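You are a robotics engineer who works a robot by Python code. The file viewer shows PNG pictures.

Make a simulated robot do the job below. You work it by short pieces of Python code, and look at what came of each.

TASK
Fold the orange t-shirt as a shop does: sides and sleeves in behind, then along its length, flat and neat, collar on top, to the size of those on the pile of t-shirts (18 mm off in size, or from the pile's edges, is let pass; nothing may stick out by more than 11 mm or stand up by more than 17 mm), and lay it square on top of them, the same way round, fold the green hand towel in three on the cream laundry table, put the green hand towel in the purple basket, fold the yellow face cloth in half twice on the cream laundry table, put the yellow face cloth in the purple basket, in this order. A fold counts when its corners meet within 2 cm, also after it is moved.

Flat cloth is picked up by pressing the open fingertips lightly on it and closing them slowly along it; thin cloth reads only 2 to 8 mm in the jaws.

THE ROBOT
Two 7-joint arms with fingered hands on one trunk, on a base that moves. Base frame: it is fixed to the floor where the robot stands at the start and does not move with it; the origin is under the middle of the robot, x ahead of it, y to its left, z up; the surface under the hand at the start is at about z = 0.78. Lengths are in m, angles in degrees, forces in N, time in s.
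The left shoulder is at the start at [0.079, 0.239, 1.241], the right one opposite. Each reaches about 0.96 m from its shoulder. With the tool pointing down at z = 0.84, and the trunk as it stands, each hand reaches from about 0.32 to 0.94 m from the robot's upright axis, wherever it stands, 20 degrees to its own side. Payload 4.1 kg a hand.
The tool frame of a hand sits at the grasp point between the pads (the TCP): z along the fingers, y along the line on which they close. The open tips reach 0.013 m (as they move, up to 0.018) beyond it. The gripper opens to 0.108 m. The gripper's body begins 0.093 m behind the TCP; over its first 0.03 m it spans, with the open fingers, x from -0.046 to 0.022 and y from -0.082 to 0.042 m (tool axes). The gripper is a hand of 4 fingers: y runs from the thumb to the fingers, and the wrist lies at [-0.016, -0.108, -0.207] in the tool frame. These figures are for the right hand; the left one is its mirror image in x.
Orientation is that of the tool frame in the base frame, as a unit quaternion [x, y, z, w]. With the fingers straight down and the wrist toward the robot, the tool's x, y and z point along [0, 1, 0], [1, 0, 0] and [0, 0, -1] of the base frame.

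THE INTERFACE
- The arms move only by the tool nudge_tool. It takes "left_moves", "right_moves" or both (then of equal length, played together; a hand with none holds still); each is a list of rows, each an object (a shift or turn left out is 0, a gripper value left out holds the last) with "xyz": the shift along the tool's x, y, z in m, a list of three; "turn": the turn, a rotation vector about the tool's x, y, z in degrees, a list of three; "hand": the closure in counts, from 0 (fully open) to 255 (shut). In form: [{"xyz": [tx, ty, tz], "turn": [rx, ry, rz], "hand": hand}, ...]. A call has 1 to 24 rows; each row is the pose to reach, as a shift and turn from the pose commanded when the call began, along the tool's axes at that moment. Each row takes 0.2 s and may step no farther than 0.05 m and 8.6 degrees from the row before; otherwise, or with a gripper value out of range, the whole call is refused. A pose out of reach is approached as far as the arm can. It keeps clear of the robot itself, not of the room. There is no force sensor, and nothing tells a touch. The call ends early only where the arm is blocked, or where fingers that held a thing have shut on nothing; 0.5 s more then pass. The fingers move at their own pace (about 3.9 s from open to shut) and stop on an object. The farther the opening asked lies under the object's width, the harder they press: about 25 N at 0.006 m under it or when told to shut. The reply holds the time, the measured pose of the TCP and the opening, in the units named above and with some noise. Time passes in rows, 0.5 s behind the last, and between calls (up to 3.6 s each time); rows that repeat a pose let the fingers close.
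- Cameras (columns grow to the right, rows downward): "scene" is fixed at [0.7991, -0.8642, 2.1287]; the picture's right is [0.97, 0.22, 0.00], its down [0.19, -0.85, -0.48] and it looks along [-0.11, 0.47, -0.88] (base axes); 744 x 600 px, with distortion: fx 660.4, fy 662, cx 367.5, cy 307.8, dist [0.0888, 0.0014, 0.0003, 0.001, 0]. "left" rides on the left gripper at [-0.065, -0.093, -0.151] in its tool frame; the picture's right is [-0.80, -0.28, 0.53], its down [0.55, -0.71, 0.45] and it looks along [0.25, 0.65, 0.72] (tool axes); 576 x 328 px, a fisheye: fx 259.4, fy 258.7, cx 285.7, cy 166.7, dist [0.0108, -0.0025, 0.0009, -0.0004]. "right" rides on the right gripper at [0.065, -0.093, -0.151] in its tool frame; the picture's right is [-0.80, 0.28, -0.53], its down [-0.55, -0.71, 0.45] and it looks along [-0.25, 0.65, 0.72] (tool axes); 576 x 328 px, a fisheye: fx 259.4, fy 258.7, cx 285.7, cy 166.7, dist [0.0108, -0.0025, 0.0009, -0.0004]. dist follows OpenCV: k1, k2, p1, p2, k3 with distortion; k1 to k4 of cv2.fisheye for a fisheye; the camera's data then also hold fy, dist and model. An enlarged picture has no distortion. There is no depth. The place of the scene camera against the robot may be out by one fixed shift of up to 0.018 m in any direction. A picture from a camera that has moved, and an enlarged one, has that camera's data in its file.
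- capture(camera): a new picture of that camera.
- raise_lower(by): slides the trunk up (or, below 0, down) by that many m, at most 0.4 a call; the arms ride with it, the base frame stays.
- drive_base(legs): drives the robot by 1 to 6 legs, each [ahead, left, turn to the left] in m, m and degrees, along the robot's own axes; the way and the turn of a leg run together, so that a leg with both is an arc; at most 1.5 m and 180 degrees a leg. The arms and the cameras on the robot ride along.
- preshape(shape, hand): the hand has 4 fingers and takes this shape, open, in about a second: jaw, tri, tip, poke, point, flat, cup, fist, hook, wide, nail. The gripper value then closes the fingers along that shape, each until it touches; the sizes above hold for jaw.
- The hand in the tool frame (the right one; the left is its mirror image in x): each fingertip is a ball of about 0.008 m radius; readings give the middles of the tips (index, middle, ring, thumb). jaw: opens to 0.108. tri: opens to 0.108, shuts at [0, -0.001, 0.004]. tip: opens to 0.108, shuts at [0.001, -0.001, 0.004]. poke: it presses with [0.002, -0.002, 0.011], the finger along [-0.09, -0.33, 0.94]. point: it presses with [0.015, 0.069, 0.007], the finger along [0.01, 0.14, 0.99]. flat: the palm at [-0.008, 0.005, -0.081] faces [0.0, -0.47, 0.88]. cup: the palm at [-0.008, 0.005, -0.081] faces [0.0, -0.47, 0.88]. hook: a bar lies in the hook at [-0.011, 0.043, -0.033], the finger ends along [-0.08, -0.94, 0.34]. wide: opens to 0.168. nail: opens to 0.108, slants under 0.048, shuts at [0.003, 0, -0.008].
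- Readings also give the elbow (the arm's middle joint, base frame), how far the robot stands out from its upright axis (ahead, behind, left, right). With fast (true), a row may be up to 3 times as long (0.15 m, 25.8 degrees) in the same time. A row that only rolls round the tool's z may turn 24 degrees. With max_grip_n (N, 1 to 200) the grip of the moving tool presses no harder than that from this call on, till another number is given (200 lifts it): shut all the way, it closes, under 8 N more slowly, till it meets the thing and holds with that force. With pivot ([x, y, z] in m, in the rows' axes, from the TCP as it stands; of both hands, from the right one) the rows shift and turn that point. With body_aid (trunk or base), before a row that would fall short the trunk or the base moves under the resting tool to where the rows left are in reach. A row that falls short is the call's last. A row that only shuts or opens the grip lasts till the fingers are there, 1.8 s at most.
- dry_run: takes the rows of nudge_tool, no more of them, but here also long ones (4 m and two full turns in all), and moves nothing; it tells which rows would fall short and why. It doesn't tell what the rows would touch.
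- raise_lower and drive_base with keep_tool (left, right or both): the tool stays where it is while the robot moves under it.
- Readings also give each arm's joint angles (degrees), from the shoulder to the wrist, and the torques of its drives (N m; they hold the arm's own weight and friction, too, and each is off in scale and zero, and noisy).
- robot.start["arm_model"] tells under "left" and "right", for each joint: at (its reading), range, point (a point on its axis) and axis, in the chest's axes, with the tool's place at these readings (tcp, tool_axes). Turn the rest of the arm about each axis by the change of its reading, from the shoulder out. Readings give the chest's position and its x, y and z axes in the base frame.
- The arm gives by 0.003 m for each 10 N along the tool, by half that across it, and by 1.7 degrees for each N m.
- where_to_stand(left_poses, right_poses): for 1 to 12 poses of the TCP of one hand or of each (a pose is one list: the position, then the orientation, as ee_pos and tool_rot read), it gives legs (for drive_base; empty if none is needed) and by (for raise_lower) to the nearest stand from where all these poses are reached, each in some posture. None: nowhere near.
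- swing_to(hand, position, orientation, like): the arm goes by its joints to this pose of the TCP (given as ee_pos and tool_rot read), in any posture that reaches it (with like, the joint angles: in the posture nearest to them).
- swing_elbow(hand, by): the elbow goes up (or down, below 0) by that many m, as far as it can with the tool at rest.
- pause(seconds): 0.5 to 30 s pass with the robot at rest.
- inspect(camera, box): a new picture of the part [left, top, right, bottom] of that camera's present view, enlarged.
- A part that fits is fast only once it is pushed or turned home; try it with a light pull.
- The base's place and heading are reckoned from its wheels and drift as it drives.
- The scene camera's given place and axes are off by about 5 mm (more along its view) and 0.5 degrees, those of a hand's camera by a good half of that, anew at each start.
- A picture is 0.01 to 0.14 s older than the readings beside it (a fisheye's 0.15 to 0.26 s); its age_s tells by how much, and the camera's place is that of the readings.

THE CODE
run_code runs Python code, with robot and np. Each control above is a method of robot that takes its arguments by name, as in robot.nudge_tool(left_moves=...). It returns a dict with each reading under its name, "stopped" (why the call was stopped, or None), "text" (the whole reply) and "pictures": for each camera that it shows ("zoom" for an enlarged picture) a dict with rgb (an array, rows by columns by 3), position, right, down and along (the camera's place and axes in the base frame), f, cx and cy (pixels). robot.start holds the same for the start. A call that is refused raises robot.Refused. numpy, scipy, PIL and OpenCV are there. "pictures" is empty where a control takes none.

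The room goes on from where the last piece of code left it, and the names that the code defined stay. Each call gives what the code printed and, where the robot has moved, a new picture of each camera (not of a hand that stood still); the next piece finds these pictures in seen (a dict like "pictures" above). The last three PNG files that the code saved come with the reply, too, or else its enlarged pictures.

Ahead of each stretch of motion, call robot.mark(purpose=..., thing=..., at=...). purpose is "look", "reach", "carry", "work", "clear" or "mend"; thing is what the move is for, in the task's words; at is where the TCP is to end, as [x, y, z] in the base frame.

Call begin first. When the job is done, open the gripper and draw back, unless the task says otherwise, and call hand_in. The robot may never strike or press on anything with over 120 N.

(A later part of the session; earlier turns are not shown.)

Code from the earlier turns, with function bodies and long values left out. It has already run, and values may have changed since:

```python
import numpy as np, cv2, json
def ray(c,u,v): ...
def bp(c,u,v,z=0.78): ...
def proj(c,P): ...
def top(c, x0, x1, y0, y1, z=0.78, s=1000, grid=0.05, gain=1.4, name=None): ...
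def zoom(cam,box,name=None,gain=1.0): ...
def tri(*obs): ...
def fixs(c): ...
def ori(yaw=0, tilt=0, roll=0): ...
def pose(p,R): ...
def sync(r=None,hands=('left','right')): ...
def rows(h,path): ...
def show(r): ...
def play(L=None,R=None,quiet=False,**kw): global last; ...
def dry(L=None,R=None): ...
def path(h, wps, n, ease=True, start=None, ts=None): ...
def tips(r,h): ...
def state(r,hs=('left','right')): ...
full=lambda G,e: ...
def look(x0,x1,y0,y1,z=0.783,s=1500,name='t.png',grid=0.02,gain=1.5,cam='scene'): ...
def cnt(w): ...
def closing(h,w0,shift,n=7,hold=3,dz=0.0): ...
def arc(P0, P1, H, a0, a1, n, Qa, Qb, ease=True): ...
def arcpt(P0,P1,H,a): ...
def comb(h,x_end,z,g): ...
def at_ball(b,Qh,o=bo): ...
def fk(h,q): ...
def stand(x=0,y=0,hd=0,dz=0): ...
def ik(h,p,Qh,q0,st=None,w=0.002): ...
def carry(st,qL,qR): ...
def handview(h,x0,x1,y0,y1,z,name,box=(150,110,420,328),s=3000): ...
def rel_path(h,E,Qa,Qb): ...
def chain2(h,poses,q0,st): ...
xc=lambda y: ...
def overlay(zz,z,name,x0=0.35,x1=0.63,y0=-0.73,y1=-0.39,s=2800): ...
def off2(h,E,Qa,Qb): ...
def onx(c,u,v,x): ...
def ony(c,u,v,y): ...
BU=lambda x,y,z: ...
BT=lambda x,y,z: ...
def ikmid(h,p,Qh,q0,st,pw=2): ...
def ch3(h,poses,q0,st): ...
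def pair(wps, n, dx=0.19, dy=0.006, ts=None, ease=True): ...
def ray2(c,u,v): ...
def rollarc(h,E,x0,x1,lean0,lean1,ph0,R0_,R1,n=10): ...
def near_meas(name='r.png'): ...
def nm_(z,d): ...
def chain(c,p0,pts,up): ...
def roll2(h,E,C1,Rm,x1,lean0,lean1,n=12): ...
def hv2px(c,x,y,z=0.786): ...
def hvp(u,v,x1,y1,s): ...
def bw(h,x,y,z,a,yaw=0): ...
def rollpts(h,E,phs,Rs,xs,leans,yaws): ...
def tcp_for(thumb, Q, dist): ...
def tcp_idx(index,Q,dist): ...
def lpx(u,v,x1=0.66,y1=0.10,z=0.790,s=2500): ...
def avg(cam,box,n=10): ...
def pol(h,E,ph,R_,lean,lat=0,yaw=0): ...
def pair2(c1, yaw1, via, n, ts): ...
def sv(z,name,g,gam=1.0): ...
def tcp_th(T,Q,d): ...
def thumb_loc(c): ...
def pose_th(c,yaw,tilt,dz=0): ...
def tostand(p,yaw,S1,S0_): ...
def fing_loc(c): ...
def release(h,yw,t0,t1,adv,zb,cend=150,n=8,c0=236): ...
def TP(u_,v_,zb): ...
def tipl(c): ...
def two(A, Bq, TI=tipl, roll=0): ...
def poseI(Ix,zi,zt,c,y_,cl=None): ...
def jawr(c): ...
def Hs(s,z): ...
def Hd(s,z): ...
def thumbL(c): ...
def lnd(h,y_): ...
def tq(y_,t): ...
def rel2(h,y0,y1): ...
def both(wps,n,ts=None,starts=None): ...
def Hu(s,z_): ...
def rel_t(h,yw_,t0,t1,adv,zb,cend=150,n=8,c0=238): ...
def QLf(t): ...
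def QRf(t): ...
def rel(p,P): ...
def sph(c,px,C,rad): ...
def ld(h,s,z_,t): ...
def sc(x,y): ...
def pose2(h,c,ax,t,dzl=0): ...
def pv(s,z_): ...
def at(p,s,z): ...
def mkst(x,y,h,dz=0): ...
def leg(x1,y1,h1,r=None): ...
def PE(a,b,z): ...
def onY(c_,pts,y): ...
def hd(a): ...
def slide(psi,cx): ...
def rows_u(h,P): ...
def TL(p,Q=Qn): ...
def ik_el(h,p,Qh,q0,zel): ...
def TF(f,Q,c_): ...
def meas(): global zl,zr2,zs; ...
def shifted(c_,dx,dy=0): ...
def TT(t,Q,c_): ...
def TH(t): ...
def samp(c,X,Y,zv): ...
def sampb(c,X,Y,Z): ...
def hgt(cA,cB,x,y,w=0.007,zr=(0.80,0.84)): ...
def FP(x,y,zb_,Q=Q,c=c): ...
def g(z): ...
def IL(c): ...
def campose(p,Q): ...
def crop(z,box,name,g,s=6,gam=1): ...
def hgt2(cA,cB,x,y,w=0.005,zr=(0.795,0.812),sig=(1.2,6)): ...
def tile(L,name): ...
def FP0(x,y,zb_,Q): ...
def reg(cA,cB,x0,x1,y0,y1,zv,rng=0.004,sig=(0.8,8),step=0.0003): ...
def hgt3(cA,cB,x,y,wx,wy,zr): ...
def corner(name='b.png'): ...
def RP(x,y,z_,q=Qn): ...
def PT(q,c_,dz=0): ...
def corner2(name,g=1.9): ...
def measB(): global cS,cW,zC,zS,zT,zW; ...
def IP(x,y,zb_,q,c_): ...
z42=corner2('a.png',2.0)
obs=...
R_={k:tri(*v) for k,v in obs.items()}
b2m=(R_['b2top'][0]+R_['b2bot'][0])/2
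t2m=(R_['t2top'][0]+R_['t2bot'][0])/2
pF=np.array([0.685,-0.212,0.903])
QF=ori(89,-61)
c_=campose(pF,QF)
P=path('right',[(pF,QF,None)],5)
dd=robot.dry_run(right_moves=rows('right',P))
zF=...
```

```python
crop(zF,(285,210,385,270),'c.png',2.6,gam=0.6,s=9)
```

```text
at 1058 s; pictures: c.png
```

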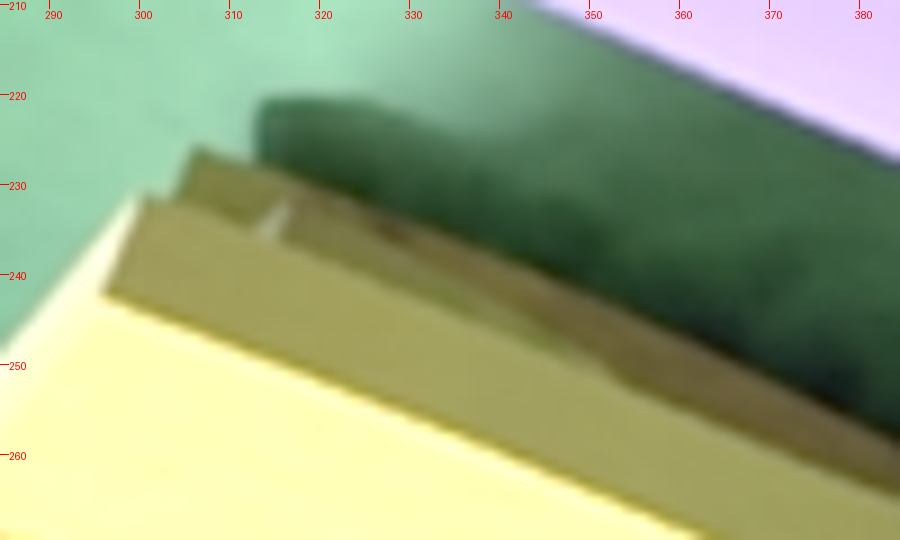

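```python
obs={'t2top':((z42,332,171.5),(zF,295.7,242)),'t2bot':((z42,318.3,181),(zF,300.5,231)),'b2top':((z42,326,247.5),(zF,253.5,284.3)),'b2bot':((z42,315.3,255.5),(zF,262.5,273)),'b1bot':((z42,297,273),(zF,306,225.5))}
R_={k:tri(*v) for k,v in obs.items()}
for k,v in R_.items():print(k,np.round(v[0],4),np.round(v[1],4))
C={'b2':(R_['b2top'][0]+R_['b2bot'][0])/2,'t2':(R_['t2top'][0]+R_['t2bot'][0])/2,'b1':R_['b1bot'][0]+[0,0,0.0022]}
off=R_['b1bot'][0]-bp(zF,306,225.5,R_['b1bot'][0][2])
zt1=(R_['b1bot'][0][2]+R_['t2bot'][0][2])/2
C['t1']=bp(zF,317,231.3,zt1)+off+[0,0,0.0022]
import itertools
for k in C:print(k,np.round(C[k],4))
for a_,b_ in itertools.combinations(C,2):
    d_=1000*(C[a_]-C[b_]);print(a_,b_,'plan %.1f  3D %.1f'%(np.hypot(*d_[:2]),np.linalg.norm(d_)))
sv(avg('scene',(170,370,445,575),6),'a.png',1.5)
```

```text
t2top [ 0.6654 -0.4381  0.8184] [0.0011 0.0011]
t2bot [ 0.6651 -0.4382  0.8142] [0.001 0.001]
b2top [ 0.6617 -0.4551  0.8242] [0.0011 0.0011]
b2bot [ 0.6624 -0.4547  0.8198] [0.0009 0.0009]
b1bot [ 0.6677 -0.4502  0.8022] [0.001 0.001]
b2 [ 0.662  -0.4549  0.822 ]
t2 [ 0.6652 -0.4381  0.8163]
b1 [ 0.6677 -0.4502  0.8044]
t1 [ 0.6706 -0.4429  0.8104]
b2 t2 plan 17.1  3D 18.0
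b2 b1 plan 7.4  3D 19.0
b2 t1 plan 14.8  3D 18.8
t2 b1 plan 12.3  3D 17.0
t2 t1 plan 7.2  3D 9.3
b1 t1 plan 7.9  3D 9.9
at 1058 s; pictures: a.png
```

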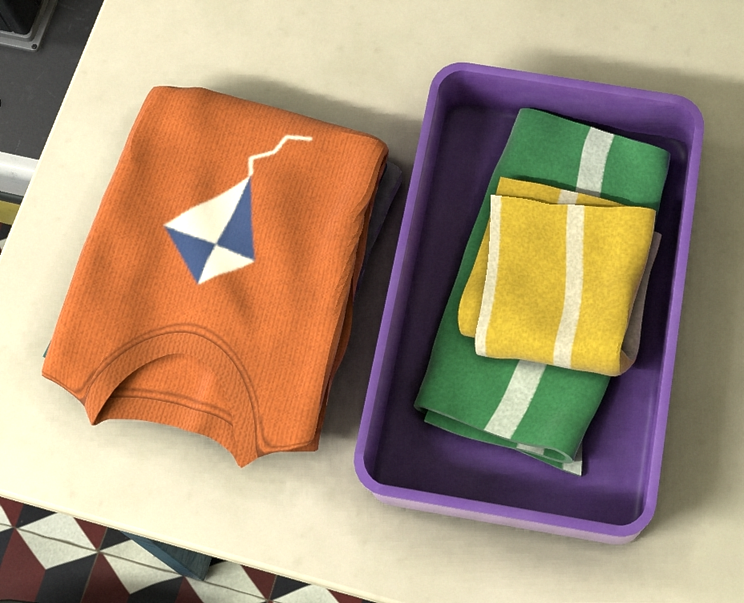

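Request:
hand_in()

```text
Handed in.
```

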